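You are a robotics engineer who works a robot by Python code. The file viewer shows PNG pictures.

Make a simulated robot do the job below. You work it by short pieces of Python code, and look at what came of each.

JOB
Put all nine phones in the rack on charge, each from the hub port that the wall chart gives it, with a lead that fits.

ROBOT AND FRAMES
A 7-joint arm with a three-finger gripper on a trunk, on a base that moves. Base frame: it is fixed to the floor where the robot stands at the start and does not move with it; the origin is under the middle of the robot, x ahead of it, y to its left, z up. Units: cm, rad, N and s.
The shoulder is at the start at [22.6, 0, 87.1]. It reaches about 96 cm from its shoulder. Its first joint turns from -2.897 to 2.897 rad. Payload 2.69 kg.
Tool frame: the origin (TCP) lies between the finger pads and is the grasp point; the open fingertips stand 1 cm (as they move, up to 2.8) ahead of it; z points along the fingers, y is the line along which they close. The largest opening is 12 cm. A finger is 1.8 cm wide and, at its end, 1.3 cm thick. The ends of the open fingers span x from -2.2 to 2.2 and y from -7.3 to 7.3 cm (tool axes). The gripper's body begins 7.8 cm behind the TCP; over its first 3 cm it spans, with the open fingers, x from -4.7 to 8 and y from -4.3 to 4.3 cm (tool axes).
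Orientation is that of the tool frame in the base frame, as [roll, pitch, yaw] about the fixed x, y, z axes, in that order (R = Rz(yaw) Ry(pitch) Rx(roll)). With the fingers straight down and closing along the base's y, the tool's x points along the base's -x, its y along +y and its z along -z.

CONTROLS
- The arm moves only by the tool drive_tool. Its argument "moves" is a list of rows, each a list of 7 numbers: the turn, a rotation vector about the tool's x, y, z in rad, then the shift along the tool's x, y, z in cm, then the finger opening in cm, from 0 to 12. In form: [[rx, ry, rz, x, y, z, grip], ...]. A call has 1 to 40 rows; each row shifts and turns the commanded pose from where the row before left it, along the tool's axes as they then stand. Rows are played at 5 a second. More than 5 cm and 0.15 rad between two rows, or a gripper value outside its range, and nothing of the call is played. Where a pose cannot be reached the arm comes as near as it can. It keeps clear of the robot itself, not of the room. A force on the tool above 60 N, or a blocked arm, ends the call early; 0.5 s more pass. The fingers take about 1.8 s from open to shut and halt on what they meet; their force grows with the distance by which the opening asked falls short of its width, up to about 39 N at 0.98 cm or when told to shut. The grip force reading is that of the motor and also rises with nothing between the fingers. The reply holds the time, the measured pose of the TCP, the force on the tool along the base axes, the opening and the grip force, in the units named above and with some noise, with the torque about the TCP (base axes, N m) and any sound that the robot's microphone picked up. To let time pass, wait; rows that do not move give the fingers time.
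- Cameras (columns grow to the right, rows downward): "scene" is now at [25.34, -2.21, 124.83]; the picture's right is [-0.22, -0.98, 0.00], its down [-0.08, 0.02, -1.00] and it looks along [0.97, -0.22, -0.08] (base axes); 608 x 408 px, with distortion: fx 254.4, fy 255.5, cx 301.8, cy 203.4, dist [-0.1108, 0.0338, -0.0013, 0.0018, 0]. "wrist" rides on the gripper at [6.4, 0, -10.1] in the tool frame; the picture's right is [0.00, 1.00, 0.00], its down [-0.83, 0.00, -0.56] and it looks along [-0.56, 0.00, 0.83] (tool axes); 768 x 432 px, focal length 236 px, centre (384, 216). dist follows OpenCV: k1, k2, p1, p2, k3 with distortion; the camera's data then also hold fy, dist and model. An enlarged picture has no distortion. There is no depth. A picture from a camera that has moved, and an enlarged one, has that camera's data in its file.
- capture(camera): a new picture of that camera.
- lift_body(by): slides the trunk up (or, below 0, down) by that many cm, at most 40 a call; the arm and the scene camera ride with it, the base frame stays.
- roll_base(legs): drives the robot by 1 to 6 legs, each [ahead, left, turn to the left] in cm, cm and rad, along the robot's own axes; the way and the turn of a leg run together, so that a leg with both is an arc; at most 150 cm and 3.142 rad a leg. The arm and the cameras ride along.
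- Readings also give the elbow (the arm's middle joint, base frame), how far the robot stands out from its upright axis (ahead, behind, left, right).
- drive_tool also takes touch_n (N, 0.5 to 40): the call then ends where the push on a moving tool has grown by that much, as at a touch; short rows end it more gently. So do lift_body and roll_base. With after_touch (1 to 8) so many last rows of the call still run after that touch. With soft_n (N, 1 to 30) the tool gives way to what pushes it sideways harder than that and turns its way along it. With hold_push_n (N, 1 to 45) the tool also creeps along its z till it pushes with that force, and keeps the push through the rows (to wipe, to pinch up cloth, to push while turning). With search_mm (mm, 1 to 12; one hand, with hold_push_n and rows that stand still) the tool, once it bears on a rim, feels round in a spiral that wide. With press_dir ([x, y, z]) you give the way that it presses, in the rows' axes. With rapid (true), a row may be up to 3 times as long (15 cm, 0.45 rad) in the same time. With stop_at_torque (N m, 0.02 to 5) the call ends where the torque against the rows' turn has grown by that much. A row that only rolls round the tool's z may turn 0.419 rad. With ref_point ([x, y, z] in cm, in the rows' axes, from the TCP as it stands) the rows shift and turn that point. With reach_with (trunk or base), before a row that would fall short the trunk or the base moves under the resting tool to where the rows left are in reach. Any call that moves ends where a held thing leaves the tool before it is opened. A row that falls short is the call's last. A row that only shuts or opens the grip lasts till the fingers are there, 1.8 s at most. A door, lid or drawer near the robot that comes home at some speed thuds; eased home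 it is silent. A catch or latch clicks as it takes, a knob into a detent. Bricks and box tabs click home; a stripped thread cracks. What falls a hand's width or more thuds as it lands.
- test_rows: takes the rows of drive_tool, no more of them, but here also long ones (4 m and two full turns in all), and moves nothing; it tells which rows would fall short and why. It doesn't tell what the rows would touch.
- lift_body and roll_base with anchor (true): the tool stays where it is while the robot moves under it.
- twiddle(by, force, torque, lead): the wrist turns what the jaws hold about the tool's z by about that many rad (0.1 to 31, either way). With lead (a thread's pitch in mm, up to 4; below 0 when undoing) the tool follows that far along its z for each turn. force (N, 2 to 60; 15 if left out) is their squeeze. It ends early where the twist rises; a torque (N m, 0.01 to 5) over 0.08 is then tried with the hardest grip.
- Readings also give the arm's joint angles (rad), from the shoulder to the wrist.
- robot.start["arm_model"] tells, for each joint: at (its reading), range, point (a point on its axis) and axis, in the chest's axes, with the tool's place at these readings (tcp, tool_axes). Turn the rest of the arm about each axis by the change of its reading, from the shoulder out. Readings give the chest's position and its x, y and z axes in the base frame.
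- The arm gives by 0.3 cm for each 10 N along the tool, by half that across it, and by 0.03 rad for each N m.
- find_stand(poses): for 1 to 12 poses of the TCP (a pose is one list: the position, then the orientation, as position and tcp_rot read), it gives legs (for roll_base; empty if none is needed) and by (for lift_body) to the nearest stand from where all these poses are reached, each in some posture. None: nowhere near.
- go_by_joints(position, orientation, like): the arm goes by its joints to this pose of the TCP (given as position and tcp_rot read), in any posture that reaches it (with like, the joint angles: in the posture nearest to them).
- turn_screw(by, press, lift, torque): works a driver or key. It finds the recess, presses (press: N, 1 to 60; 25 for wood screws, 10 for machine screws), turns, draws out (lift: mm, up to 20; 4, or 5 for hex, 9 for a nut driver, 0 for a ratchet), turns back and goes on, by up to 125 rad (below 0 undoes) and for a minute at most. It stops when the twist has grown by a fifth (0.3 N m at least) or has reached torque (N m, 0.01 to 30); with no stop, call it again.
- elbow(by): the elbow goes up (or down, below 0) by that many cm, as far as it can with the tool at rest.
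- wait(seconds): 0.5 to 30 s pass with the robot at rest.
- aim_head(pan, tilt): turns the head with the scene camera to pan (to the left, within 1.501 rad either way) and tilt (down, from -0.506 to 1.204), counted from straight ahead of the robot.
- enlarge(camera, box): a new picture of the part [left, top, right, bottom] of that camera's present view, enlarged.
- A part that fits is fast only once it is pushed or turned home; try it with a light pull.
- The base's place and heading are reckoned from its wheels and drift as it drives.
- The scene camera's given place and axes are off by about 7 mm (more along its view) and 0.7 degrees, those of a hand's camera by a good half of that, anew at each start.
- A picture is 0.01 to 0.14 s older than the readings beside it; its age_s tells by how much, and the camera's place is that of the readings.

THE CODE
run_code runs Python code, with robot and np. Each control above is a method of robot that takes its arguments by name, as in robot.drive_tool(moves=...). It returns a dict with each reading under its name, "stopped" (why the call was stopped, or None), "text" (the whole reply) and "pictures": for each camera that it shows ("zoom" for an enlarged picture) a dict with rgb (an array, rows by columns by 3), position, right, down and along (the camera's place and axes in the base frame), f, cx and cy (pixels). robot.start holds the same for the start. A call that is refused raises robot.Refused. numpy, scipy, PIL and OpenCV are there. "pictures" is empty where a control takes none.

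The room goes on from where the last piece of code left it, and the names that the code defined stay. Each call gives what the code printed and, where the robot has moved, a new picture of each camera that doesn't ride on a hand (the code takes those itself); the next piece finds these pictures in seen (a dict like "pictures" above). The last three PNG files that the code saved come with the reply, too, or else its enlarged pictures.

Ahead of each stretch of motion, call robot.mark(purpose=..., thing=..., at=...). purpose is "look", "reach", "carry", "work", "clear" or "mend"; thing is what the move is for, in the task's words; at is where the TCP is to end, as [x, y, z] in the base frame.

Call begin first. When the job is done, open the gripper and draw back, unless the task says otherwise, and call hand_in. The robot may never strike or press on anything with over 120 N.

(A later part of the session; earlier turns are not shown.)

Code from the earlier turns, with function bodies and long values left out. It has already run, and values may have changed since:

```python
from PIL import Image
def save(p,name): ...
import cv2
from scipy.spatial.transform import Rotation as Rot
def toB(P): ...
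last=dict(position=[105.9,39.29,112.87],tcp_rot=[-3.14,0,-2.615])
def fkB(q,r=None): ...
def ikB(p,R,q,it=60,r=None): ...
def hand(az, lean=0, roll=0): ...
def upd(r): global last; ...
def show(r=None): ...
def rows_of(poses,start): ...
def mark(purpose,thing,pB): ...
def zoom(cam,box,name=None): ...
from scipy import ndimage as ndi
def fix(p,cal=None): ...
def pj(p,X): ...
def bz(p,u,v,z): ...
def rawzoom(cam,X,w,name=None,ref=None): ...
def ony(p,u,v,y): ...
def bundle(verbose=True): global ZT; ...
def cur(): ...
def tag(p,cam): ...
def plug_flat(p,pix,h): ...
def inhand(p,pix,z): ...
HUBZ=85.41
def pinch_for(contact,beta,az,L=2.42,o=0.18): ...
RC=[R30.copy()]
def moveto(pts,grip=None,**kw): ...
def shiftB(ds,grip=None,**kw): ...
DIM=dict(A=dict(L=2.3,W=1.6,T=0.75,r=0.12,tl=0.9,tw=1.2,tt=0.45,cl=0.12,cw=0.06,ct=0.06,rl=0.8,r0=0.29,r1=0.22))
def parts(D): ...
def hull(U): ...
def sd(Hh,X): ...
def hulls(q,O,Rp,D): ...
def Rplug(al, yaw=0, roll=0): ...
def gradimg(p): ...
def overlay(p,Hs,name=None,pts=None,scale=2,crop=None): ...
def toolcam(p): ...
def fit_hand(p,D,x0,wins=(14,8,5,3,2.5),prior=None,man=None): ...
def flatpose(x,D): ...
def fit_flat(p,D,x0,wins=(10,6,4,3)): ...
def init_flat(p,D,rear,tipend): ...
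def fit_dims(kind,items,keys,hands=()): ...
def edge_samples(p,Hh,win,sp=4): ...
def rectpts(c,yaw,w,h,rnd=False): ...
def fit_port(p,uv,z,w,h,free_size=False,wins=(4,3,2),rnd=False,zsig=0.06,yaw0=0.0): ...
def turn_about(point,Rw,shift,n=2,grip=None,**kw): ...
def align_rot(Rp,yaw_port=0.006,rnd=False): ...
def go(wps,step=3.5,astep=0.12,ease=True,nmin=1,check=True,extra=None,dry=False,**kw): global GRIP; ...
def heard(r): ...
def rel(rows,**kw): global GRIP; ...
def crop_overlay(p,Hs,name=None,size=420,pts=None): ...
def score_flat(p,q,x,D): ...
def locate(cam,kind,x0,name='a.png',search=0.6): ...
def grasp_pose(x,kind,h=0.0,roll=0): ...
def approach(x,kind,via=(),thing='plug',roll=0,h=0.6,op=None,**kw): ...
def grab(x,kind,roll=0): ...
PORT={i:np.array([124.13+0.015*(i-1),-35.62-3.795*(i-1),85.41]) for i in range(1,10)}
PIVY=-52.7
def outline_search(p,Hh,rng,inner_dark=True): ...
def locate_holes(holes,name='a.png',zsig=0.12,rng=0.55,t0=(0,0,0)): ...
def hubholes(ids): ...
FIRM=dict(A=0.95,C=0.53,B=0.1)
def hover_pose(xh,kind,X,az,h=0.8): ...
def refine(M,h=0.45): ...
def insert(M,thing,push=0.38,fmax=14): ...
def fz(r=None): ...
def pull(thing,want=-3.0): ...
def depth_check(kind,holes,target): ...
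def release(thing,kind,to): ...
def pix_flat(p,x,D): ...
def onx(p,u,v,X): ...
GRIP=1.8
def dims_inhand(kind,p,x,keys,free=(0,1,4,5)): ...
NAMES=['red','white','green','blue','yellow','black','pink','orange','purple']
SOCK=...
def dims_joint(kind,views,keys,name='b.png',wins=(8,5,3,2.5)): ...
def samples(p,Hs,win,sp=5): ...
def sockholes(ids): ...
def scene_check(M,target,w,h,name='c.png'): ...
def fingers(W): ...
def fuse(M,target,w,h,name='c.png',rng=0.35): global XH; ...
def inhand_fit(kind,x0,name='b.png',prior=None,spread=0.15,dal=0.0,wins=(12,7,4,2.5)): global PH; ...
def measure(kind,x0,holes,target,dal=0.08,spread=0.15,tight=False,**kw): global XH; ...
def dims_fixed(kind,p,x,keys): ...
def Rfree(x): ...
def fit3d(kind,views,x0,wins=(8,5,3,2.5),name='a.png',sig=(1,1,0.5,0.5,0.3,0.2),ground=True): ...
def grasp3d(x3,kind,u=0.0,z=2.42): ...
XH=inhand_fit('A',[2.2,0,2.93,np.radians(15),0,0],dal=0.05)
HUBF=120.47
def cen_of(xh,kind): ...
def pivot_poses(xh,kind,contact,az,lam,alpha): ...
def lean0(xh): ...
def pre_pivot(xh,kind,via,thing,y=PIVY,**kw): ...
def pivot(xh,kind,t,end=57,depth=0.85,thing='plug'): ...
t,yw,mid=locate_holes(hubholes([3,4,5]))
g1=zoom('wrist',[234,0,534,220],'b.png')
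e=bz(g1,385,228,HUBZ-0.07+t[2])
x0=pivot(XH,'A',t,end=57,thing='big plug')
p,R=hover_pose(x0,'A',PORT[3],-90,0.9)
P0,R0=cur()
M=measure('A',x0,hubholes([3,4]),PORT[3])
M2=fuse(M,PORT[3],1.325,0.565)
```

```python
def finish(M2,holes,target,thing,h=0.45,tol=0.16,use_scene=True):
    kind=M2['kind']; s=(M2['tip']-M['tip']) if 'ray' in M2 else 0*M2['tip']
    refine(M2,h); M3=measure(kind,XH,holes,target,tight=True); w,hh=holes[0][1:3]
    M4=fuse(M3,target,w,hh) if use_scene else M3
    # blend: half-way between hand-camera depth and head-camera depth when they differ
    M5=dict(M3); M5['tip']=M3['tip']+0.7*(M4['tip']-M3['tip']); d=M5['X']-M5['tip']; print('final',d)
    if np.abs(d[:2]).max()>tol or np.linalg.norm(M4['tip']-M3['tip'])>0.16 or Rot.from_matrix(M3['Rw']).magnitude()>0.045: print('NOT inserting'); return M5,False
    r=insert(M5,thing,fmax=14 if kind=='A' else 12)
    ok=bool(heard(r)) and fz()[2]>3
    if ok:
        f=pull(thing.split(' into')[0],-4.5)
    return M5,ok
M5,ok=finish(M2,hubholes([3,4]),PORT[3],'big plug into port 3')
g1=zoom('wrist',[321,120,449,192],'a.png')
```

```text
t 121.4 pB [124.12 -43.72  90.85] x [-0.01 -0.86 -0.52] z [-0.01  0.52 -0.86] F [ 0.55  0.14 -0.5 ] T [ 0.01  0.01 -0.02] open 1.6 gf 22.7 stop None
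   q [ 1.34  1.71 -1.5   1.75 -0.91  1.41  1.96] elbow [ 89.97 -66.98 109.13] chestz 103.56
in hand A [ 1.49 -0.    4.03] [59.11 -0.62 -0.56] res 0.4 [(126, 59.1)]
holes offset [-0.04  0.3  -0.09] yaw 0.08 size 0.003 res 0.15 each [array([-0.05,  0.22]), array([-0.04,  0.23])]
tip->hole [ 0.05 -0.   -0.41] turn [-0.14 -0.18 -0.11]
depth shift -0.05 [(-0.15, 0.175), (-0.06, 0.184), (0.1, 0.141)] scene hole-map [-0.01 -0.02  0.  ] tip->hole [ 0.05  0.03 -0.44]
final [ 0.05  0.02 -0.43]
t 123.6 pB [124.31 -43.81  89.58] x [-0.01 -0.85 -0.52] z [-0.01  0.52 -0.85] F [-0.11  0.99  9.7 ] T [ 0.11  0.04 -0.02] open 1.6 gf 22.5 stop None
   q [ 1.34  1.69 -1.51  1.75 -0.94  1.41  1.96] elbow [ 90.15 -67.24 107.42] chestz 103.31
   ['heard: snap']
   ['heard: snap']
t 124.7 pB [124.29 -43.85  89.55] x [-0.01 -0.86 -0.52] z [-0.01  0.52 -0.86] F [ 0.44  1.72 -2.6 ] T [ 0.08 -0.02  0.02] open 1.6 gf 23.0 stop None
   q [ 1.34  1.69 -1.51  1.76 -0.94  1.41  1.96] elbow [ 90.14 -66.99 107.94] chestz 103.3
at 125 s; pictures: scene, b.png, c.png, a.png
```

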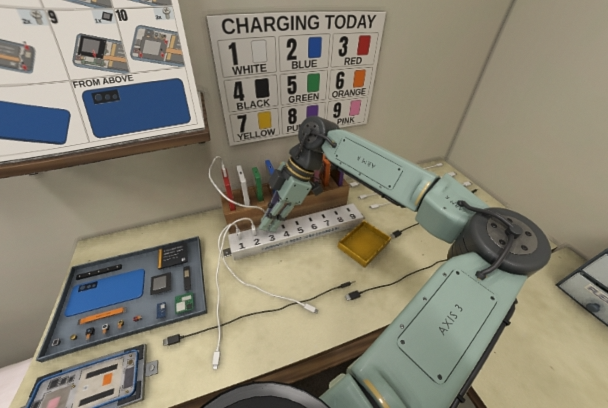

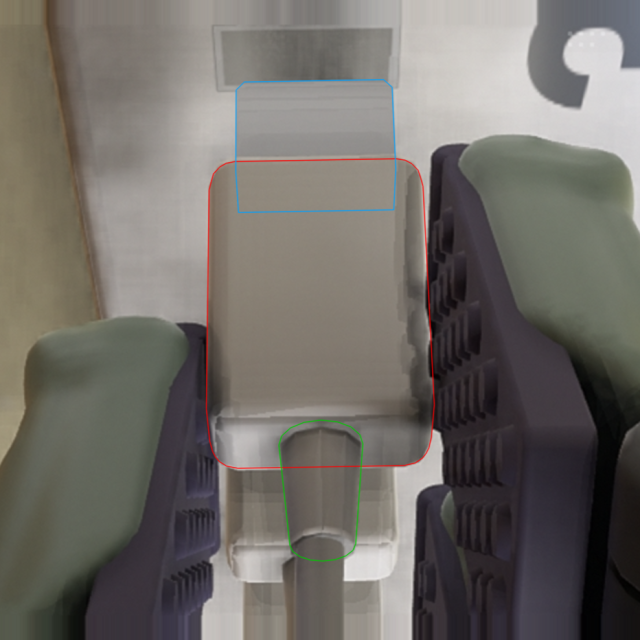

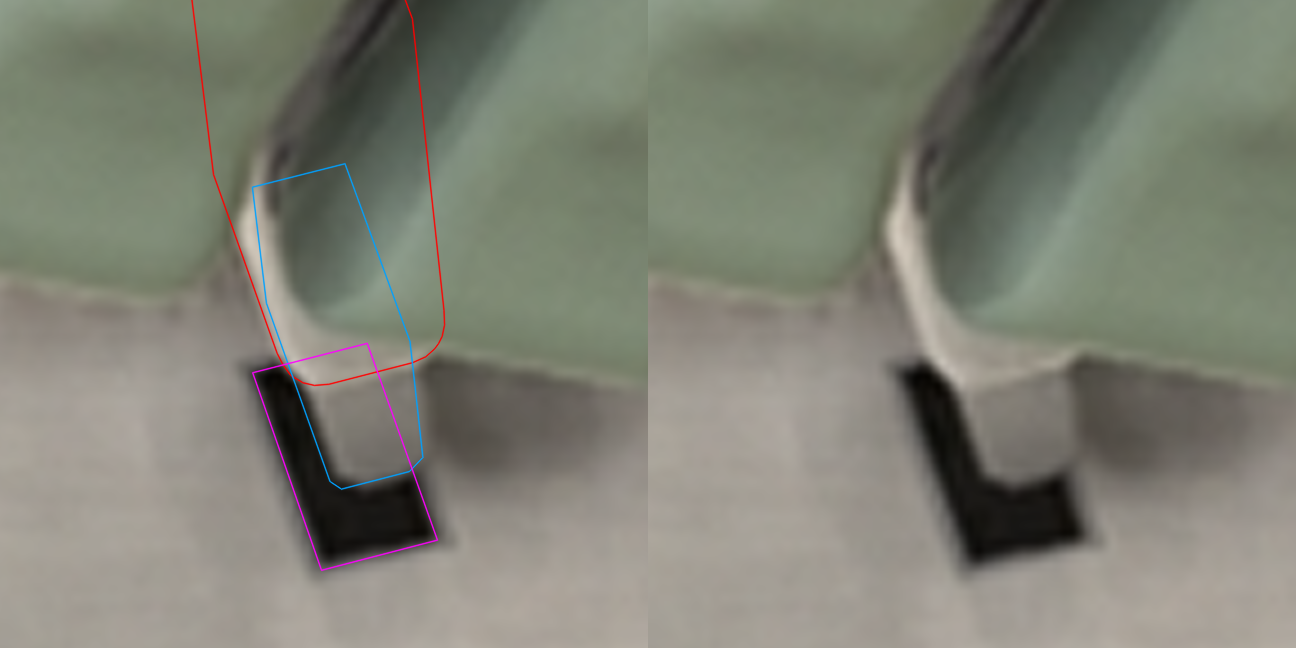

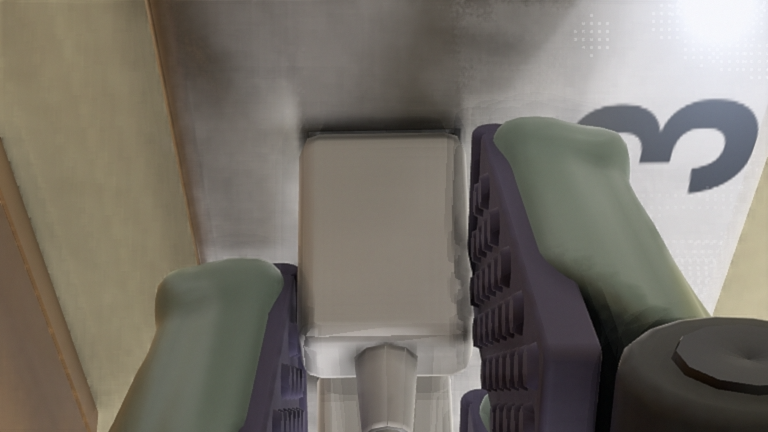

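```python
via=release('plug in port 3','A',cur()[0]+[0,-1.5,3.5])
g2=rawzoom('scene',[103,-45,82.3],100,'a.png'); save(g2,'a.png')
def grid_top(p,x0,x1,y0,y1,z=82.2,sc=30,name='b.png',extra=None):
    xs=np.arange(x1,x0,-1/sc); ys=np.arange(y1,y0,-1/sc); G=np.stack(np.meshgrid(xs,ys,indexing='ij'),-1).reshape(-1,2); U=pj(p,np.c_[G,np.full(len(G),z)]).reshape(len(xs),len(ys),2).astype(np.float32)
    im=cv2.remap(p['rgb'],U[...,0],U[...,1],cv2.INTER_CUBIC); st=1 if sc>=25 else 5
    for X in np.arange(np.ceil(x0/st)*st,x1,st): v=int((x1-X)*sc); cv2.line(im,(0,v),(8,v),(255,0,0),1); cv2.putText(im,'%d'%X,(10,v+4),0,0.35,(200,0,0),1)
    for Y in np.arange(np.ceil(y0/st)*st,y1,st): u=int((y1-Y)*sc); cv2.line(im,(u,0),(u,8),(255,0,0),1); cv2.putText(im,'%d'%-Y,(u-7,20),0,0.35,(200,0,0),1)
    for poly in (extra or []): cv2.polylines(im,[np.round(np.c_[(y1-poly[:,1])*sc,(x1-poly[:,0])*sc]).astype(np.int32)],True,(0,0,255),1,cv2.LINE_AA)
    if name: Image.fromarray(im).save(name)
    return im
def footprint(p,R,op,th_=1.35):
    return [p+np.array([[a,c,2.8],[b,c,2.8],[b,d,2.8],[a,d,2.8]])@R.T for a,b,c,d in ((0.4,2.2,op/2,op/2+th_),(-2.2,-0.4,op/2,op/2+th_),(-.9,.9,-op/2,-op/2-th_))]
X=bz(g2,*pj(g2,[102,-46.3,82.3]),82.3)
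xw,_=locate('scene','C',[101.6,-46.6,np.radians(-135)],'c.png',search=1.0)
p,R=grasp_pose(xw,'C'); grid_top(g2,97,110,-53,-38,sc=50,extra=footprint(p,R,2.0));
```

```text
t 125.7 pB [124.28 -43.89  89.61] x [-0.01 -0.86 -0.52] z [-0.01  0.52 -0.86] F [ 0.79  0.35 -0.5 ] T [-0.01  0.02  0.01] open 2.92 gf 0.1 stop None
   q [ 1.34  1.69 -1.51  1.76 -0.94  1.41  1.96] elbow [ 90.14 -66.99 107.94] chestz 103.31
scene C [101.81 -47.07] -137.1 res 0.71 scores [51, 51, 51, 41, 28, 24, 22]
at 126 s; pictures: scene, a.png, c.png, b.png
```

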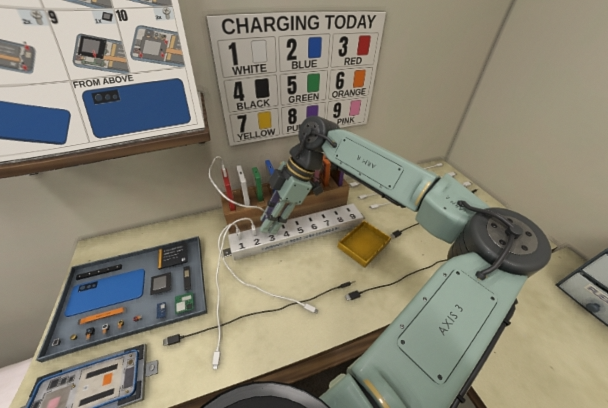

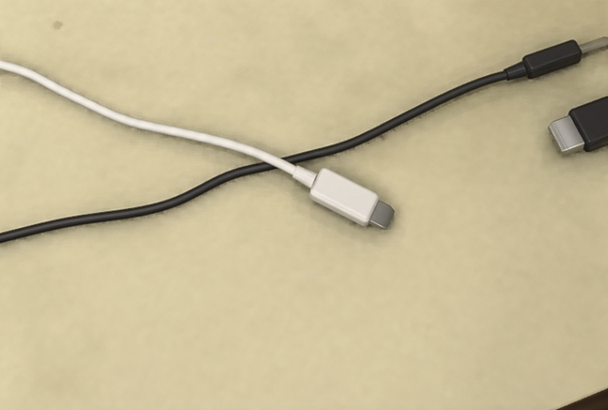

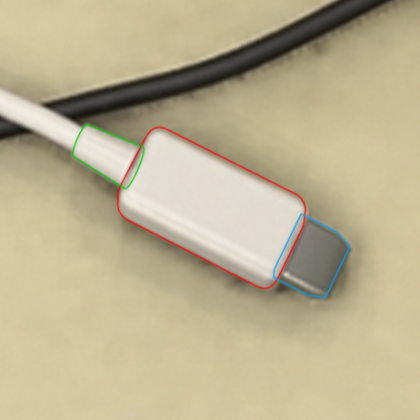

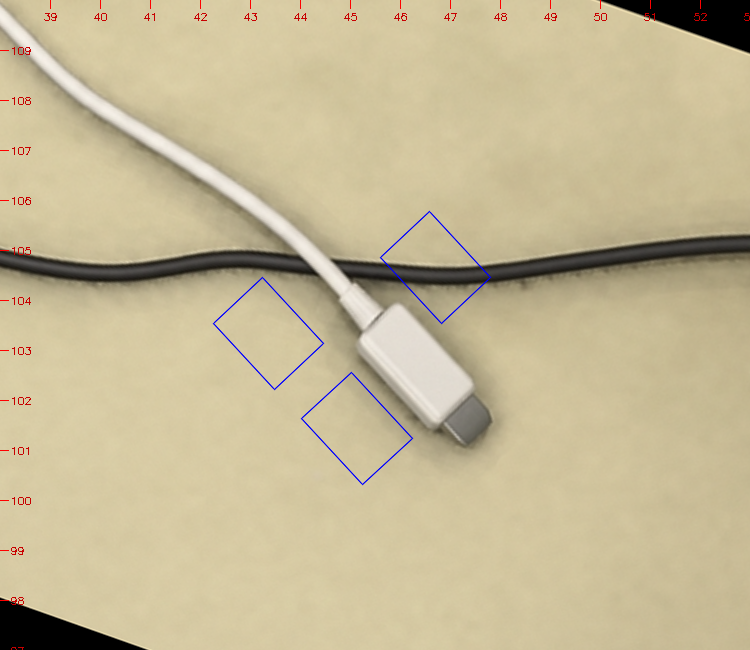

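```python
p,R=grasp_pose(xw,'C'); keep=last
for dz in (0,-5,-8,-12):
    last=dict(keep); last['chest position']=list(np.array(keep['chest position'])+[0,0,dz])
    for pp in (p,p+R[:,0]*2.3):
        out=[]
        for q2 in (1.5,1.8,2.1):
            q,e=ikB(pp,R,[1.8,q2,-1.4,2.45,-1.3,3.25-q2,2.7]); out.append((q.round(2).tolist(),round(e,2),fkB(q)[2][3].round(0).tolist()))
        print(dz,out)
last=keep
```

```text
0 [([1.79, 2.16, -1.56, 2.54, -1.18, 1.08, 3.0], np.float64(1.35), [76.0, -63.0, 123.0]), ([1.79, 2.16, -1.56, 2.54, -1.18, 1.08, 3.0], np.float64(1.35), [76.0, -63.0, 123.0]), ([1.79, 2.16, -1.56, 2.54, -1.18, 1.08, 3.0], np.float64(1.35), [76.0, -63.0, 123.0])]
0 [([1.88, 2.04, -1.51, 2.56, -1.25, 1.22, 3.0], np.float64(0.73), [72.0, -65.0, 120.0]), ([1.88, 2.09, -1.52, 2.56, -1.23, 1.17, 3.0], np.float64(0.16), [72.0, -64.0, 121.0]), ([1.88, 2.11, -1.52, 2.56, -1.22, 1.15, 3.0], 0.0, [73.0, -63.0, 122.0])]
-5 [([1.86, 2.13, -1.35, 2.5, -1.06, 1.25, 3.0], np.float64(0.02), [73.0, -63.0, 118.0]), ([1.86, 2.13, -1.35, 2.5, -1.06, 1.25, 3.0], 0.0, [73.0, -63.0, 118.0]), ([1.87, 2.14, -1.35, 2.5, -1.05, 1.24, 2.99], 0.0, [73.0, -62.0, 118.0])]
-5 [([1.91, 1.97, -1.3, 2.52, -1.12, 1.39, 3.0], np.float64(0.04), [71.0, -65.0, 113.0]), ([1.92, 1.98, -1.31, 2.52, -1.12, 1.39, 3.0], 0.0, [71.0, -65.0, 113.0]), ([1.96, 2.13, -1.34, 2.52, -1.06, 1.25, 2.93], 0.0, [70.0, -62.0, 118.0])]
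-8 [([1.87, 2.08, -1.24, 2.47, -1.01, 1.37, 3.0], 0.0, [73.0, -63.0, 114.0]), ([1.87, 2.08, -1.24, 2.47, -1.01, 1.37, 3.0], 0.0, [73.0, -63.0, 114.0]), ([1.9, 2.16, -1.26, 2.47, -0.96, 1.3, 2.95], 0.0, [72.0, -62.0, 116.0])]
-8 [([1.91, 1.94, -1.2, 2.49, -1.06, 1.49, 3.0], 0.0, [71.0, -65.0, 110.0]), ([1.91, 1.94, -1.2, 2.49, -1.06, 1.49, 3.0], 0.0, [71.0, -65.0, 110.0]), ([2.0, 2.14, -1.24, 2.49, -0.97, 1.31, 2.89], 0.0, [69.0, -61.0, 116.0])]
-12 [([1.87, 2.04, -1.12, 2.41, -0.93, 1.49, 3.0], 0.0, [72.0, -64.0, 109.0]), ([1.87, 2.04, -1.12, 2.41, -0.93, 1.49, 3.0], 0.0, [72.0, -64.0, 109.0]), ([1.94, 2.16, -1.14, 2.41, -0.87, 1.39, 2.92], 0.0, [71.0, -61.0, 113.0])]
-12 [([1.9, 1.93, -1.08, 2.43, -0.97, 1.59, 3.0], 0.0, [71.0, -65.0, 106.0]), ([1.91, 1.95, -1.08, 2.43, -0.97, 1.58, 2.99], 0.0, [70.0, -65.0, 106.0]), ([2.03, 2.16, -1.12, 2.43, -0.86, 1.39, 2.85], 0.0, [68.0, -60.0, 113.0])]
at 126 s; pictures: none, as the robot has not moved
```

```python
R=hand(-120); pl=np.array([101.55,-47.35,84.8]); mark('reach','small plug of port 1\'s lead',[103.4,-45.4,84.8])
r=go(via+[([114,-47,97],hand(-105,12),2.2),(pl+[0.5,0,8.5],R),(pl+[0,0,7.0],R)])
r=upd(robot.lift_body(by=-6)); show(r)
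xw,pw=locate('wrist','C',xw,'a.png',search=0.5); x3=fit3d('C',[(g2,np.zeros(3)),(pw,np.zeros(3))],[xw[0],xw[1],82.35,xw[2],0.1,0],name='a.png')
g1=zoom('wrist',[254,90,514,290],'c.png'); P0,R0=cur(); grid_top(g2,97,110,-53,-38,sc=50,extra=footprint(P0,R0,2.2));
```

```text
rows 11 sim [ 1.98  2.09 -1.26  2.5  -1.02  1.33  2.62] (1.3, 'body', 'phones', 0) | every row is in reach
t 128.4 pB [101.48 -47.12  91.63] x [-0.5  -0.87  0.  ] z [ 0. -0. -1.] F [-0.1  -0.76 -0.5 ] T [-0.02  0.    0.04] open 2.18 gf 0.1 stop None
   q [ 1.92  1.94 -1.24  2.51 -1.1   1.46  2.71] elbow [ 70.51 -65.49 117.59] chestz 103.69
t 129.7 pB [101.59 -47.12  85.73] x [-0.5  -0.87  0.  ] z [ 0. -0. -1.] F [ 0.7  -0.18 -0.1 ] T [0.02 0.02 0.  ] open 2.15 gf 0.0 stop None
   q [ 1.92  1.94 -1.23  2.51 -1.09  1.47  2.71] elbow [ 70.43 -65.14 111.42] chestz 97.33
wrist C [101.82 -46.99] -135.5 res 0.3 scores [169, 169, 168, 168, 89, 68, 67]
3d [101.79 -47.03  82.44] [-135.53    0.86   -3.4 ] 0.53
at 130 s; pictures: scene, a.png, c.png, b.png
```

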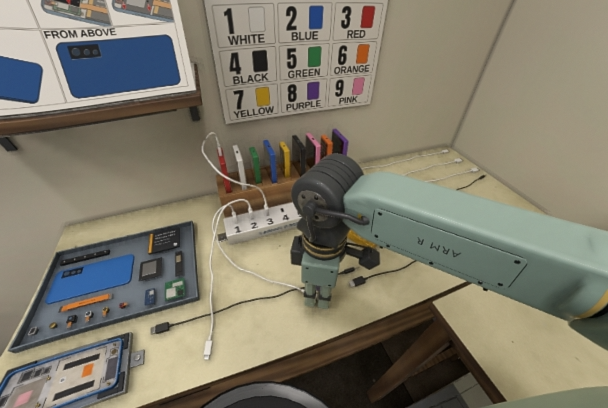

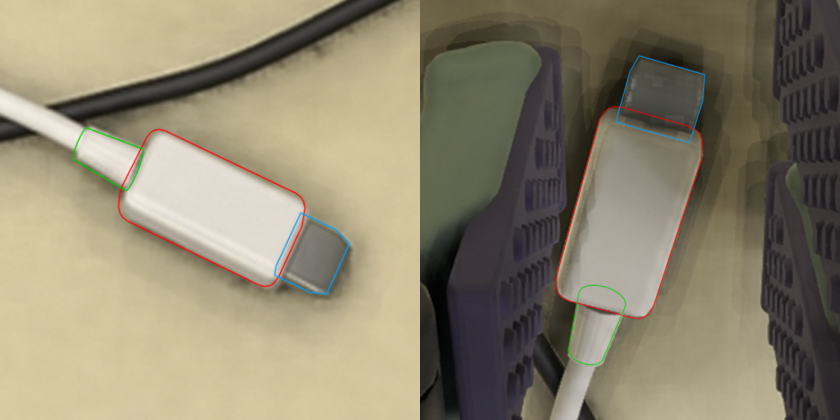

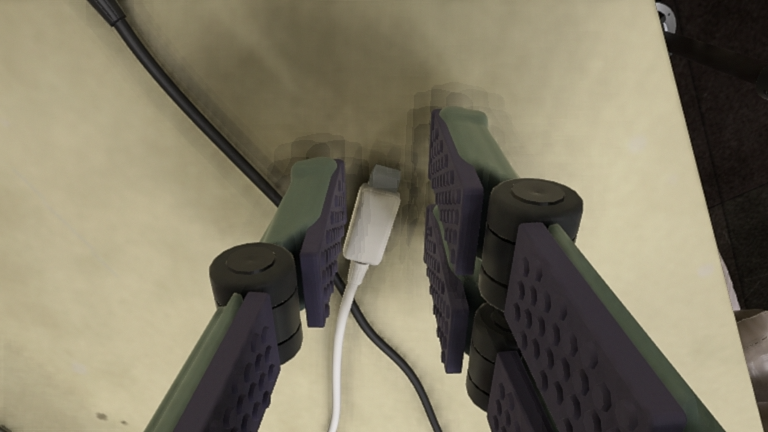

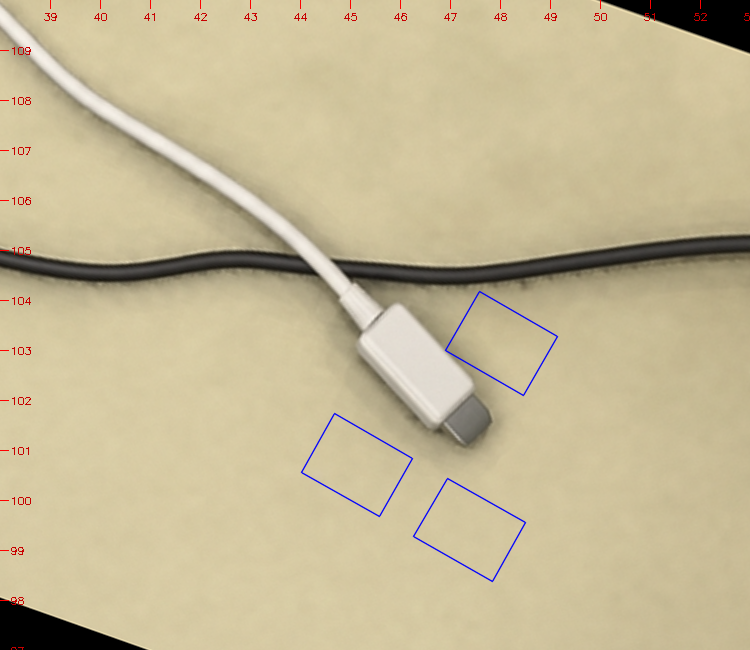

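```python
P0,R0=cur(); dn=np.array([0,0,1.]); s1_=R0.T@np.array([-0.12,-0.2,0]); tg,_=grasp_pose([101.82,-46.99,np.radians(-135.5)],'C'); mv=tg-(P0+[-0.12,-0.2,0]); mv[2]=0; mvT=R0.T@mv; print(mv)
rz=np.radians(8)/3; rows=[[0,0,0,s1_[0],s1_[1],0.45,2.2]]+[[0,0,0,0,0,0.12,2.2]]*7+[[0,0,0,0,0,-0.06,2.2]]
for k in range(3): rows.append([0,0,rz,*(Rot.from_euler('z',-k*rz).apply(mvT/3)),2.2])
r=rel(rows,touch_n=2.0,after_touch=4); RC[0]=RC[0]@Rot.from_euler('z',3*rz).as_matrix()
xw,pw=locate('wrist','C',xw,'a.png',search=0.5); g1=zoom('wrist',[254,90,514,290],'c.png'); p,R=grasp_pose(xw,'C'); P0,R0=cur(); print(R0.T@(p-P0),np.degrees(Rot.from_matrix(R0.T@R).as_rotvec()))
```

```text
[2.02 1.98 0.  ]
t 132.6 pB [103.52 -45.39  85.03] x [-0.61 -0.79  0.  ] z [ 0. -0. -1.] F [ 0.19  0.12 -0.3 ] T [-0.02  0.    0.01] open 2.2 gf 0.1 stop None
   q [ 1.8   1.93 -1.27  2.49 -1.12  1.45  2.94] elbow [ 74.22 -66.07 111.04] chestz 97.48
wrist C [102.18 -46.97] -132.2 res 0.61 scores [91, 82, 56, 47, 44, 37, 35]
[-0.27 -0.1   0.21] [-0.12 -0.13  4.29]
at 133 s; pictures: scene, a.png, c.png
```

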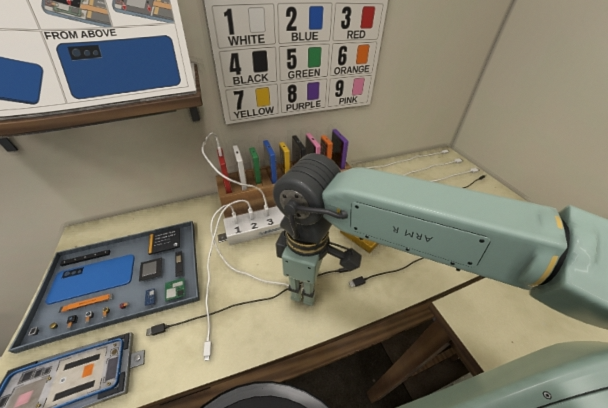

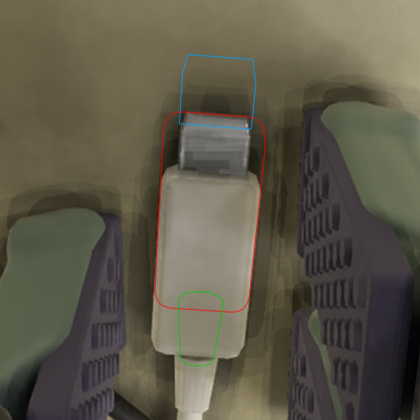

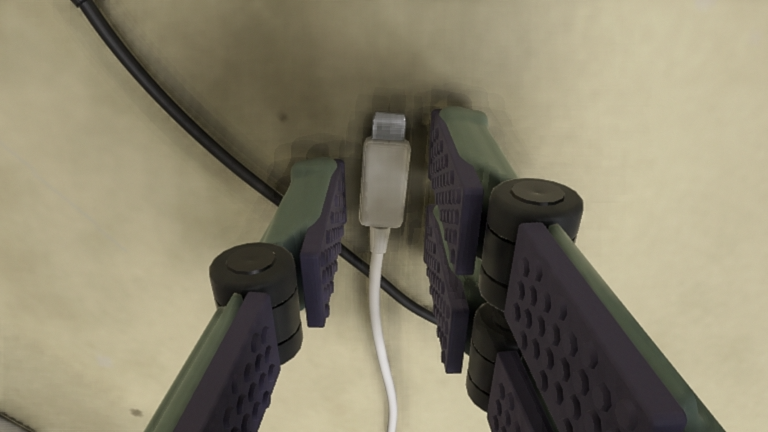

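```python
xi_=init_flat(g1,DIM['C'],(378,254),(389,115)); xw,pw=locate('wrist','C',xi_,'a.png',search=0.2); p,R=grasp_pose(xw,'C'); P0,R0=cur(); print(R0.T@(p-P0),np.degrees(Rot.from_matrix(R0.T@R).as_rotvec()),toB(last['position']))
O,Rp=flatpose(xw,DIM['C']); xh=inhand_fit('C',np.r_[R0.T@(O-P0),0,np.radians(4),0],prior=[0.3,0.3,0.3,0.01,0.1,0.01],spread=0.05)
g2=rawzoom('scene',[104,-45,82.3],100,'c.png')
```

```text
wrist C [102.61 -46.49] -132.5 res 0.55 scores [168, 168, 168, 168, 167, 167, 167]
[-0.92 -0.15  0.2 ] [-0.12 -0.12  4.56] [103.55 -45.36  84.91]
in hand C [1.46 0.05 2.63] [ 0.99  4.76 -0.66] res 0.28 [(137, 1.0), (136, 0.9), (136, 0.9)]
at 133 s; pictures: a.png, b.png, c.png
```

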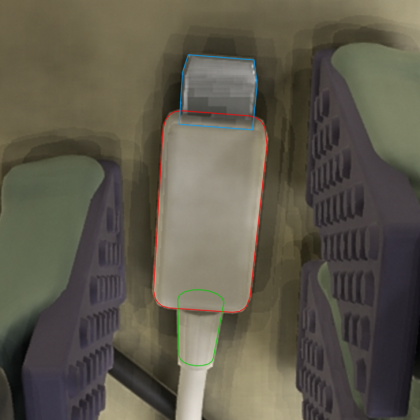

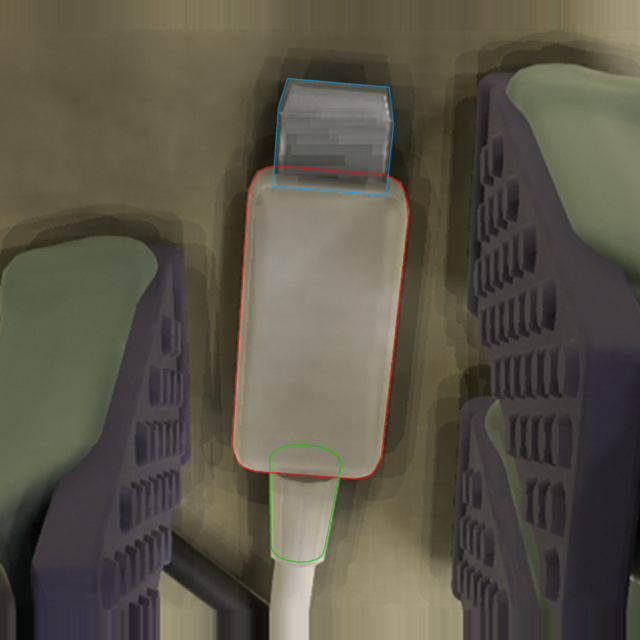

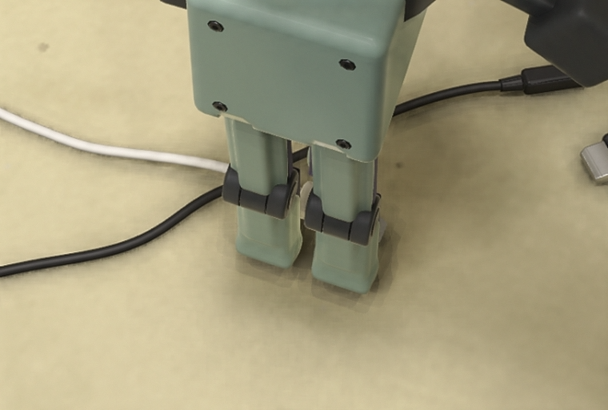

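```python
r=rel([[0,0,0,-0.7,-0.06,0.0,2.2],[0,0,0,-0.65,-0.06,0.0,2.2]],touch_n=4)
g1=zoom('wrist',[254,90,514,290],'c.png')
P0,R0=cur(); c_=[]
for dr in (0,0.35,0.7):
    xx=np.array(xw); xx[:2]-=dr*np.array([np.cos(xw[2]),np.sin(xw[2])]); x_,pw=locate('wrist','C',xx,'a.png',search=0.15); c_.append((score_flat(pw,fix(pw),x_,DIM['C']),x_))
xw=max(c_,key=lambda a:a[0])[1]; xw,pw=locate('wrist','C',xw,'a.png',search=0.1); p,R=grasp_pose(xw,'C'); print(R0.T@(p-P0),np.degrees(Rot.from_matrix(R0.T@R).as_rotvec()))
```

```text
t 133.6 pB [104.42 -44.31  84.99] x [-0.61 -0.79  0.  ] z [-0. -0. -1.] F [-0.42 -0.91  0.1 ] T [-0.01 -0.02 -0.04] open 2.15 gf 0.1 stop None
   q [ 1.76  1.95 -1.29  2.48 -1.12  1.44  2.98] elbow [ 75.97 -66.04 112.03] chestz 97.49
wrist C [102.82 -46.38] -129.1 res 0.5 scores [103, 103, 102, 91, 91, 91, 91]
wrist C [103.05 -46.12] -128.5 res 0.47 scores [137, 136, 136, 136, 105, 105, 105]
wrist C [103.24 -45.87] -128.7 res 0.56 scores [165, 165, 165, 165, 164, 141, 141]
wrist C [103.24 -45.87] -128.7 res 0.51 scores [186, 186, 186, 186, 185, 185, 185]
[-0.39 -0.06  0.17] [-0.06 -0.09  0.82]
at 134 s; pictures: scene, c.png, a.png
```

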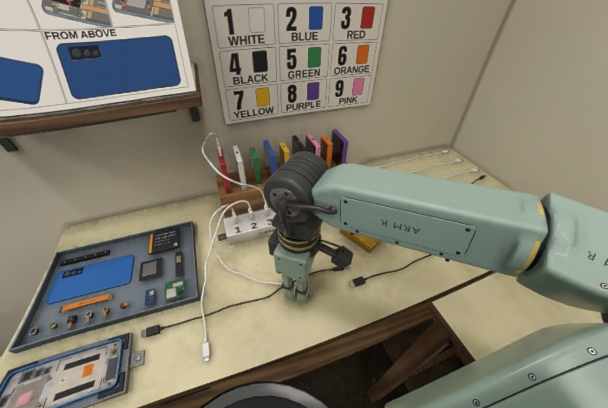

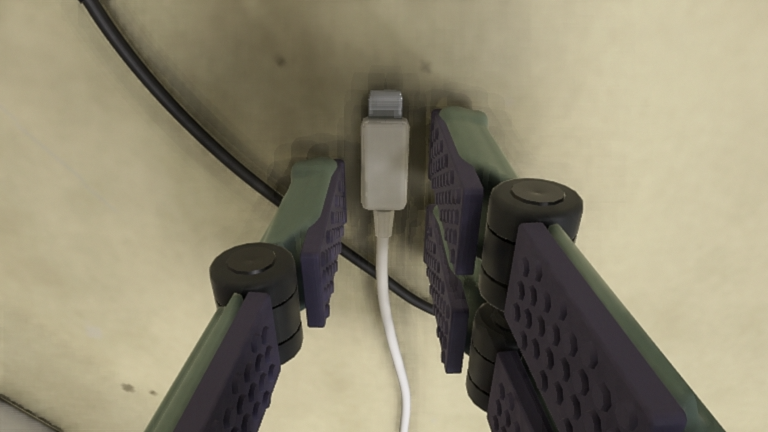

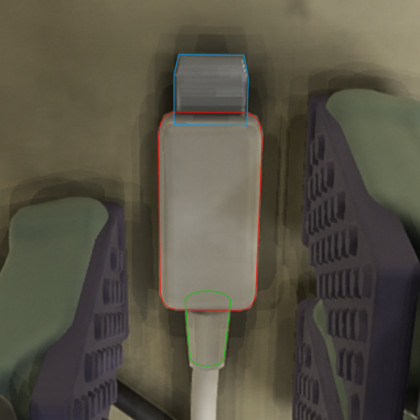

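```python
r=rel([[0,0,-0.015,-0.6,-0.04,0.0,2.2],[0,0,0,0,0,0.08,1.6],[0,0,0,0,0,0,0.9],[0,0,0,0,0,0,0.9]])
XH=inhand_fit('C',[2.25,0,2.58,0,0,0],prior=[0.3,0.06,0.1,0.02,0.05,0.02],spread=0.2); g1=zoom('wrist',[254,90,514,290],'c.png')
```

```text
t 134.9 pB [104.88 -43.96  84.89] x [-0.6 -0.8  0. ] z [ 0. -0. -1.] F [0.63 0.67 0.4 ] T [ 0.02 -0.01  0.01] open 1.2 gf 8.2 stop None
   q [ 1.73  1.96 -1.29  2.48 -1.12  1.43  2.98] elbow [ 76.57 -66.1  111.97] chestz 97.48
in hand C [2.3  0.02 2.53] [2.47 0.14 0.2 ] res 0.31 [(126, 2.5), (122, 8.5), (114, 2.5)]
at 135 s; pictures: scene, b.png, c.png
```

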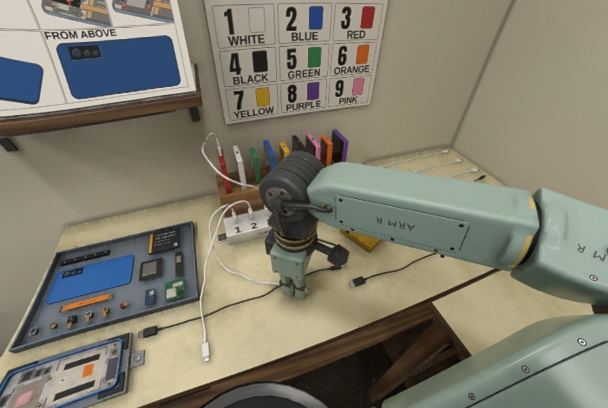

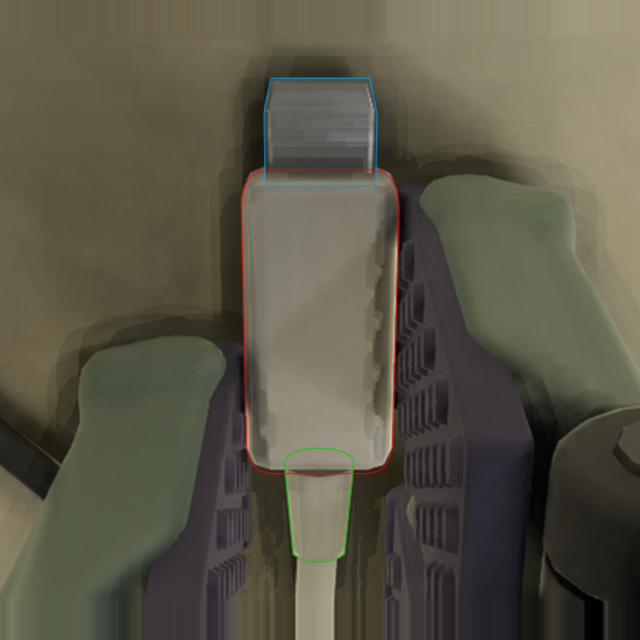

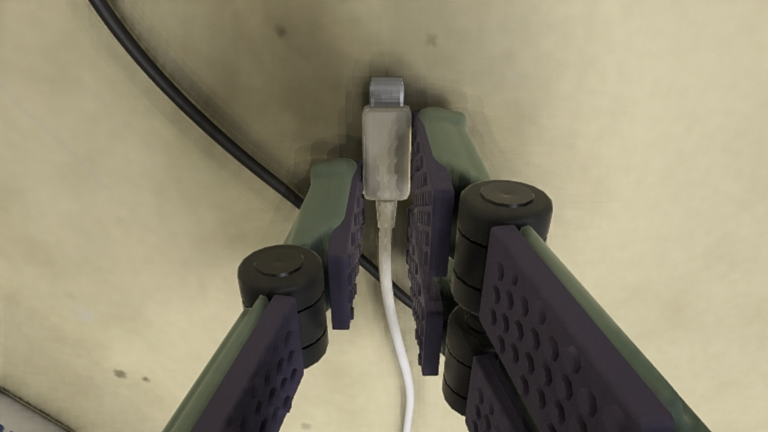

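```python
XH[3]=0.01
mark('carry','small plug of port 1\'s lead, to the hub',[117.3,-47,87.8])
r=upd(robot.lift_body(by=5.7)); show(r)
r=pre_pivot(XH,'C',[([110,-45.5,92],hand(-65,5))],'small plug of port 1\'s lead, to the hub',y=-47.5)
t,yw,mid=locate_holes(hubholes([4,5,6])); g1=zoom('wrist',[234,0,534,220],'b.png'); g2=rawzoom('scene',[118,-38,88],200,'c.png')
```

```text
t 136.2 pB [104.95 -43.76  90.51] x [-0.6 -0.8  0. ] z [ 0. -0. -1.] F [ 0.39  0.47 -0.4 ] T [-0.03  0.01  0.  ] open 1.2 gf 8.4 stop None
   q [ 1.73  1.95 -1.29  2.48 -1.13  1.44  2.98] elbow [ 76.56 -66.49 117.1 ] chestz 103.06
rows 22 sim [ 1.26  1.6  -1.4   1.92 -1.33  1.91  0.69] (1.3, 'body', 'phones', 21) | every row is in reach
t 141.0 pB [117.37 -47.53  87.65] x [ 0.97  0.01 -0.23] z [-0.23 -0.   -0.97] F [-0.12  0.19 -0.1 ] T [0.   0.   0.02] open 1.2 gf 8.8 stop None
   q [ 1.29  1.8  -1.55  1.93 -1.21  1.71  0.62] elbow [ 91.78 -65.85 111.8 ] chestz 103.36
holes offset [-0.13  0.17 -0.09] yaw 0.15 size 0.0 res 0.27 each [array([-0.1 ,  0.15]), array([-0.11,  0.19]), array([-0.1 ,  0.22])]
at 141 s; pictures: scene, a.png, b.png, c.png
```

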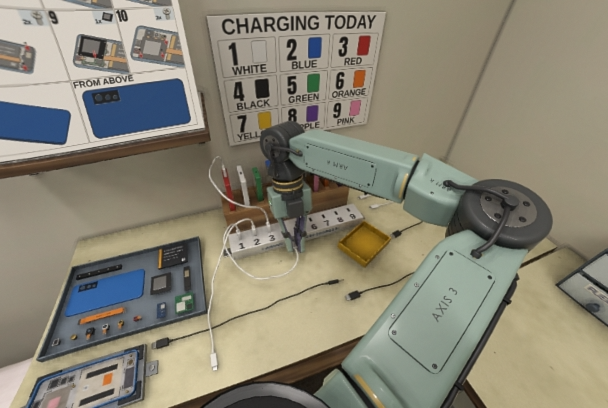

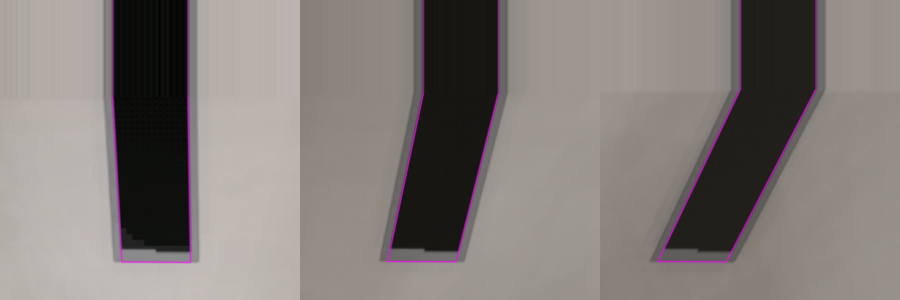

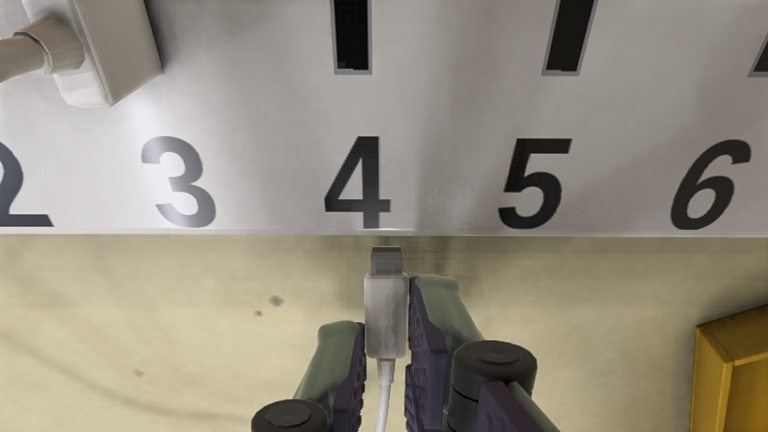

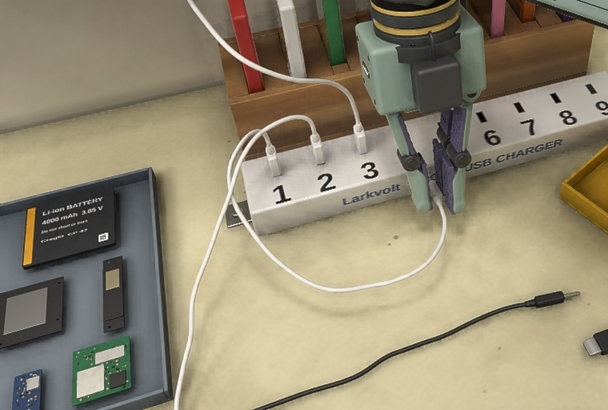

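```python
def hub_edge(p,t,cols=(250,290,480,520)):
    out=[]
    for u in cols:
        a=p['rgb'][:,u-6:u+7].astype(float).mean(1); ch=ndi.gaussian_filter1d((a[:,0]-a[:,2])/(a.sum(1)+20),1.2); d=np.diff(ch); v0=pj(p,[HUBF+t[0],cur()[0][1],HUBZ+t[2]])[1]; lo=int(v0-22); v=lo+d[lo:lo+44].argmax()+0.5
        out.append(bz(p,u,v,HUBZ-0.07+t[2])[0])
    print('edge X',np.array(out),'expected',HUBF+t[0]); t=np.array(t); t[0]=np.median(out)+0.06-HUBF; return t
t=hub_edge(g1,t)
x0=pivot(XH,'C',t,end=56,thing='small plug'); print(x0)
def to_phone(x0,kind,i,az,thing,h=1.0,mid=None):
    p,R=hover_pose(x0,kind,SOCK[i],az,h); P0,R0=cur(); mark('carry',thing,p); sg=np.sign(az); ln=90-np.degrees(x0[3])
    w=[(P0+[-0.3,0,1.8],R0),([118.6,P0[1]*0.7+p[1]*0.3,98],hand(az*0.5,ln*0.4)),([124.5,P0[1]*0.25+p[1]*0.75+sg*1.0,105],hand(az*0.95,ln*0.92),FIRM[kind]),(p+[-1.5,sg*0.6,1.0],R),(p,R)]
    return go(w)
r=to_phone(x0,'C',2,-90,'small plug of port 1\'s lead, to the white phone')
M=measure('C',x0,sockholes([2,3]),SOCK[2]); M2=fuse(M,SOCK[2],0.953,0.355)
```

```text
edge X [120.32 120.33 120.35 120.36] expected 120.34078038357828
t 143.3 pB [118.73 -47.37  89.05] x [ 1.    0.01 -0.04] z [-0.04  0.   -1.  ] F [-2.41  0.84 -1.  ] T [ 0.04  0.06 -0.05] open 1.2 gf 9.0 stop None
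   q [ 1.37  1.81 -1.47  2.02 -1.29  1.59  0.65] elbow [ 89.1  -66.5  111.98] chestz 103.36
[1.46 0.02 3.98 0.98 0.   0.  ]
rows 19 sim [ 1.04  1.97 -1.55  1.29 -0.62  1.52  1.87] (1.8, 'wrist', 'wall', 18) | every row is in reach
t 147.7 pB [133.8  -40.48 103.43] x [ 0.01 -0.83 -0.56] z [ 0.    0.56 -0.83] F [0.12 0.4  0.2 ] T [-0.01  0.02  0.01] open 1.2 gf 18.3 stop None
   q [ 1.03  1.87 -1.43  1.29 -0.75  1.58  1.93] elbow [ 99.31 -60.6  114.27] chestz 103.35
in hand C [1.35 0.01 3.94] [59.44 -0.18 -0.9 ] res 0.42 [(127, 59.4), (127, 59.4), (127, 59.3), (127, 59.5), (109, 48.9), (95, 56.6)]
holes offset [ 0.02  0.3  -0.04] yaw 0.13 size 0.022 res 0.69 each [array([0.04, 0.24]), array([0.03, 0.25])]
tip->hole [-0.09  0.26 -1.01] turn [-3.32  0.58 -0.82]
depth shift 0.1 [(-0.13, 0.081), (0.11, 0.124)] scene hole-map [ 0.03 -0.02  0.  ] tip->hole [-0.09  0.18 -0.95]
at 148 s; pictures: scene, b.png, a.png, c.png
```

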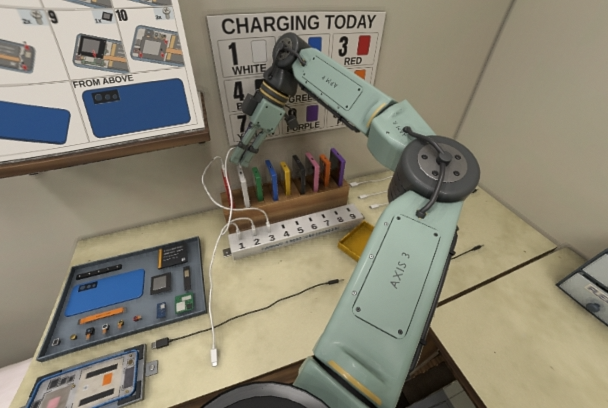

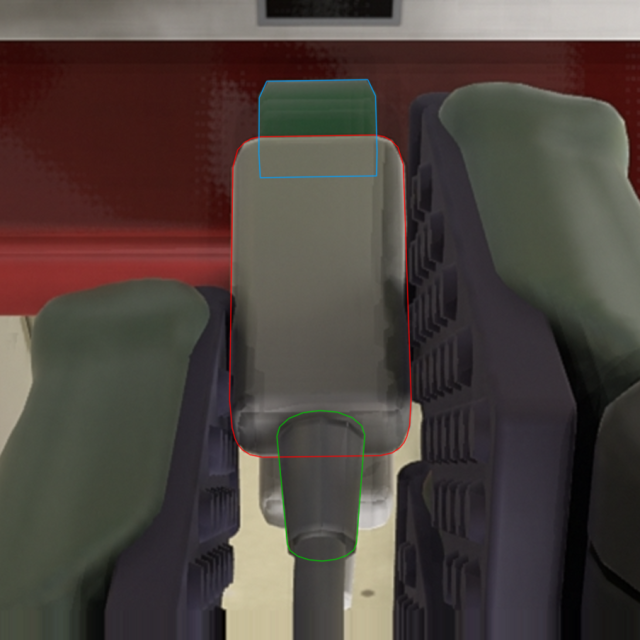

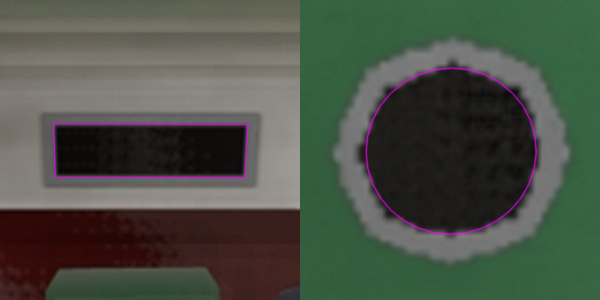

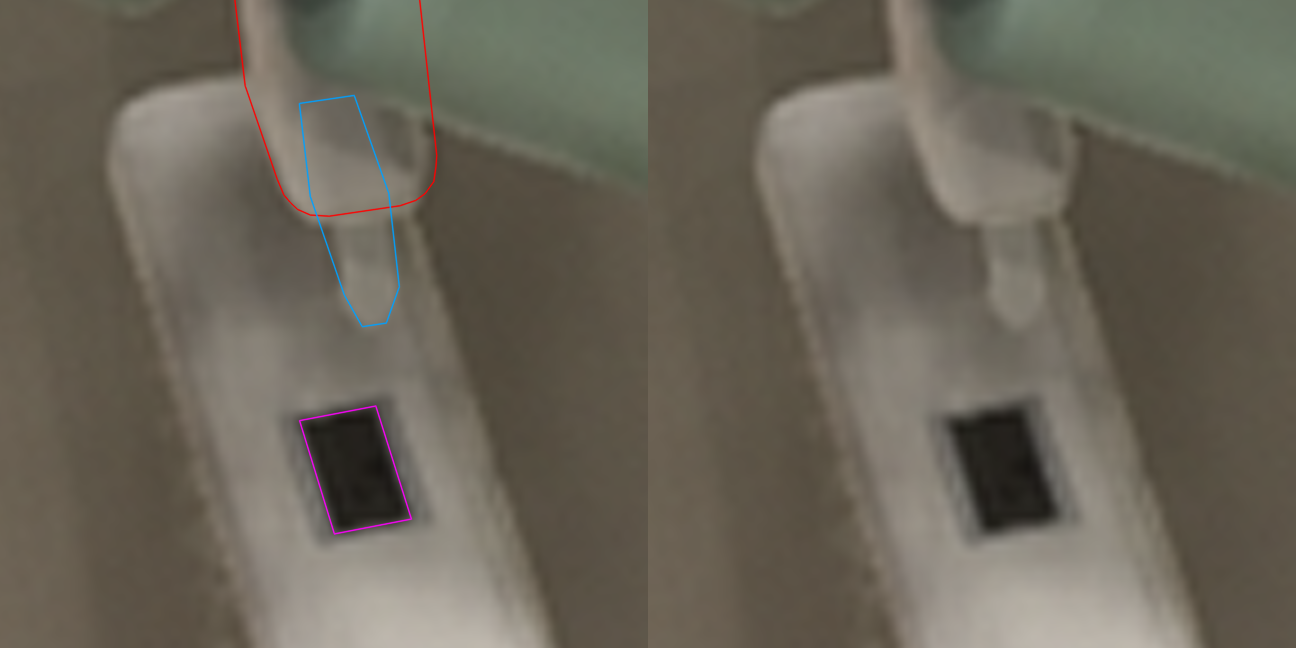

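```python
def sockholes(ids): return [(SOCK[i],0.452,0.452,True) if NAMES[i-1] in('green','yellow','orange') else (SOCK[i],0.953,0.355,False) for i in ids]
M5,ok=finish(M2,sockholes([2,3]),SOCK[2],'small plug into the white phone')
g1=zoom('wrist',[321,120,449,192],'a.png')
```

```text
t 148.9 pB [133.68 -40.24 103.03] x [-0.01 -0.86 -0.51] z [ 0.    0.51 -0.86] F [-0.28  0.51 -0.8 ] T [ 0.02 -0.   -0.01] open 1.2 gf 17.9 stop None
   q [ 1.02  1.9  -1.45  1.31 -0.77  1.57  1.97] elbow [ 99.36 -60.52 115.45] chestz 103.35
in hand C [1.35 0.01 3.94] [59.47 -0.16 -0.97] res 0.44 [(130, 59.5)]
holes offset [-0.01  0.14 -0.09] yaw 0.21 size 0.004 res 0.13 each [array([0.  , 0.02]), array([0.01, 0.07])]
tip->hole [ 0.02  0.11 -0.62] turn [-0.31 -0.03 -0.09]
depth shift 0.07 [(-0.21, 0.031), (-0.19, 0.031), (-0.11, 0.038), (0.07, 0.111)] scene hole-map [ 0.03 -0.02  0.  ] tip->hole [ 0.02  0.06 -0.57]
final [ 0.02  0.08 -0.59]
t 151.1 pB [133.6 -40.  101.9] x [-0.01 -0.86 -0.51] z [ 0.    0.51 -0.86] F [ 2.44 -0.4   8.3 ] T [ 0.07 -0.11 -0.03] open 1.2 gf 18.1 stop None
   q [ 1.03  1.88 -1.46  1.34 -0.78  1.55  1.97] elbow [ 99.22 -60.67 114.69] chestz 103.35
   ['heard: snap']
   ['heard: snap']
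t 152.0 pB [133.62 -39.97 101.71] x [-0.01 -0.86 -0.51] z [-0.    0.51 -0.86] F [-0.34 -0.38 -2.7 ] T [ 0.   -0.04 -0.01] open 1.2 gf 18.6 stop None
   q [ 1.03  1.89 -1.46  1.33 -0.78  1.55  1.97] elbow [ 99.43 -60.55 114.88] chestz 103.34
at 152 s; pictures: scene, b.png, c.png, a.png
```

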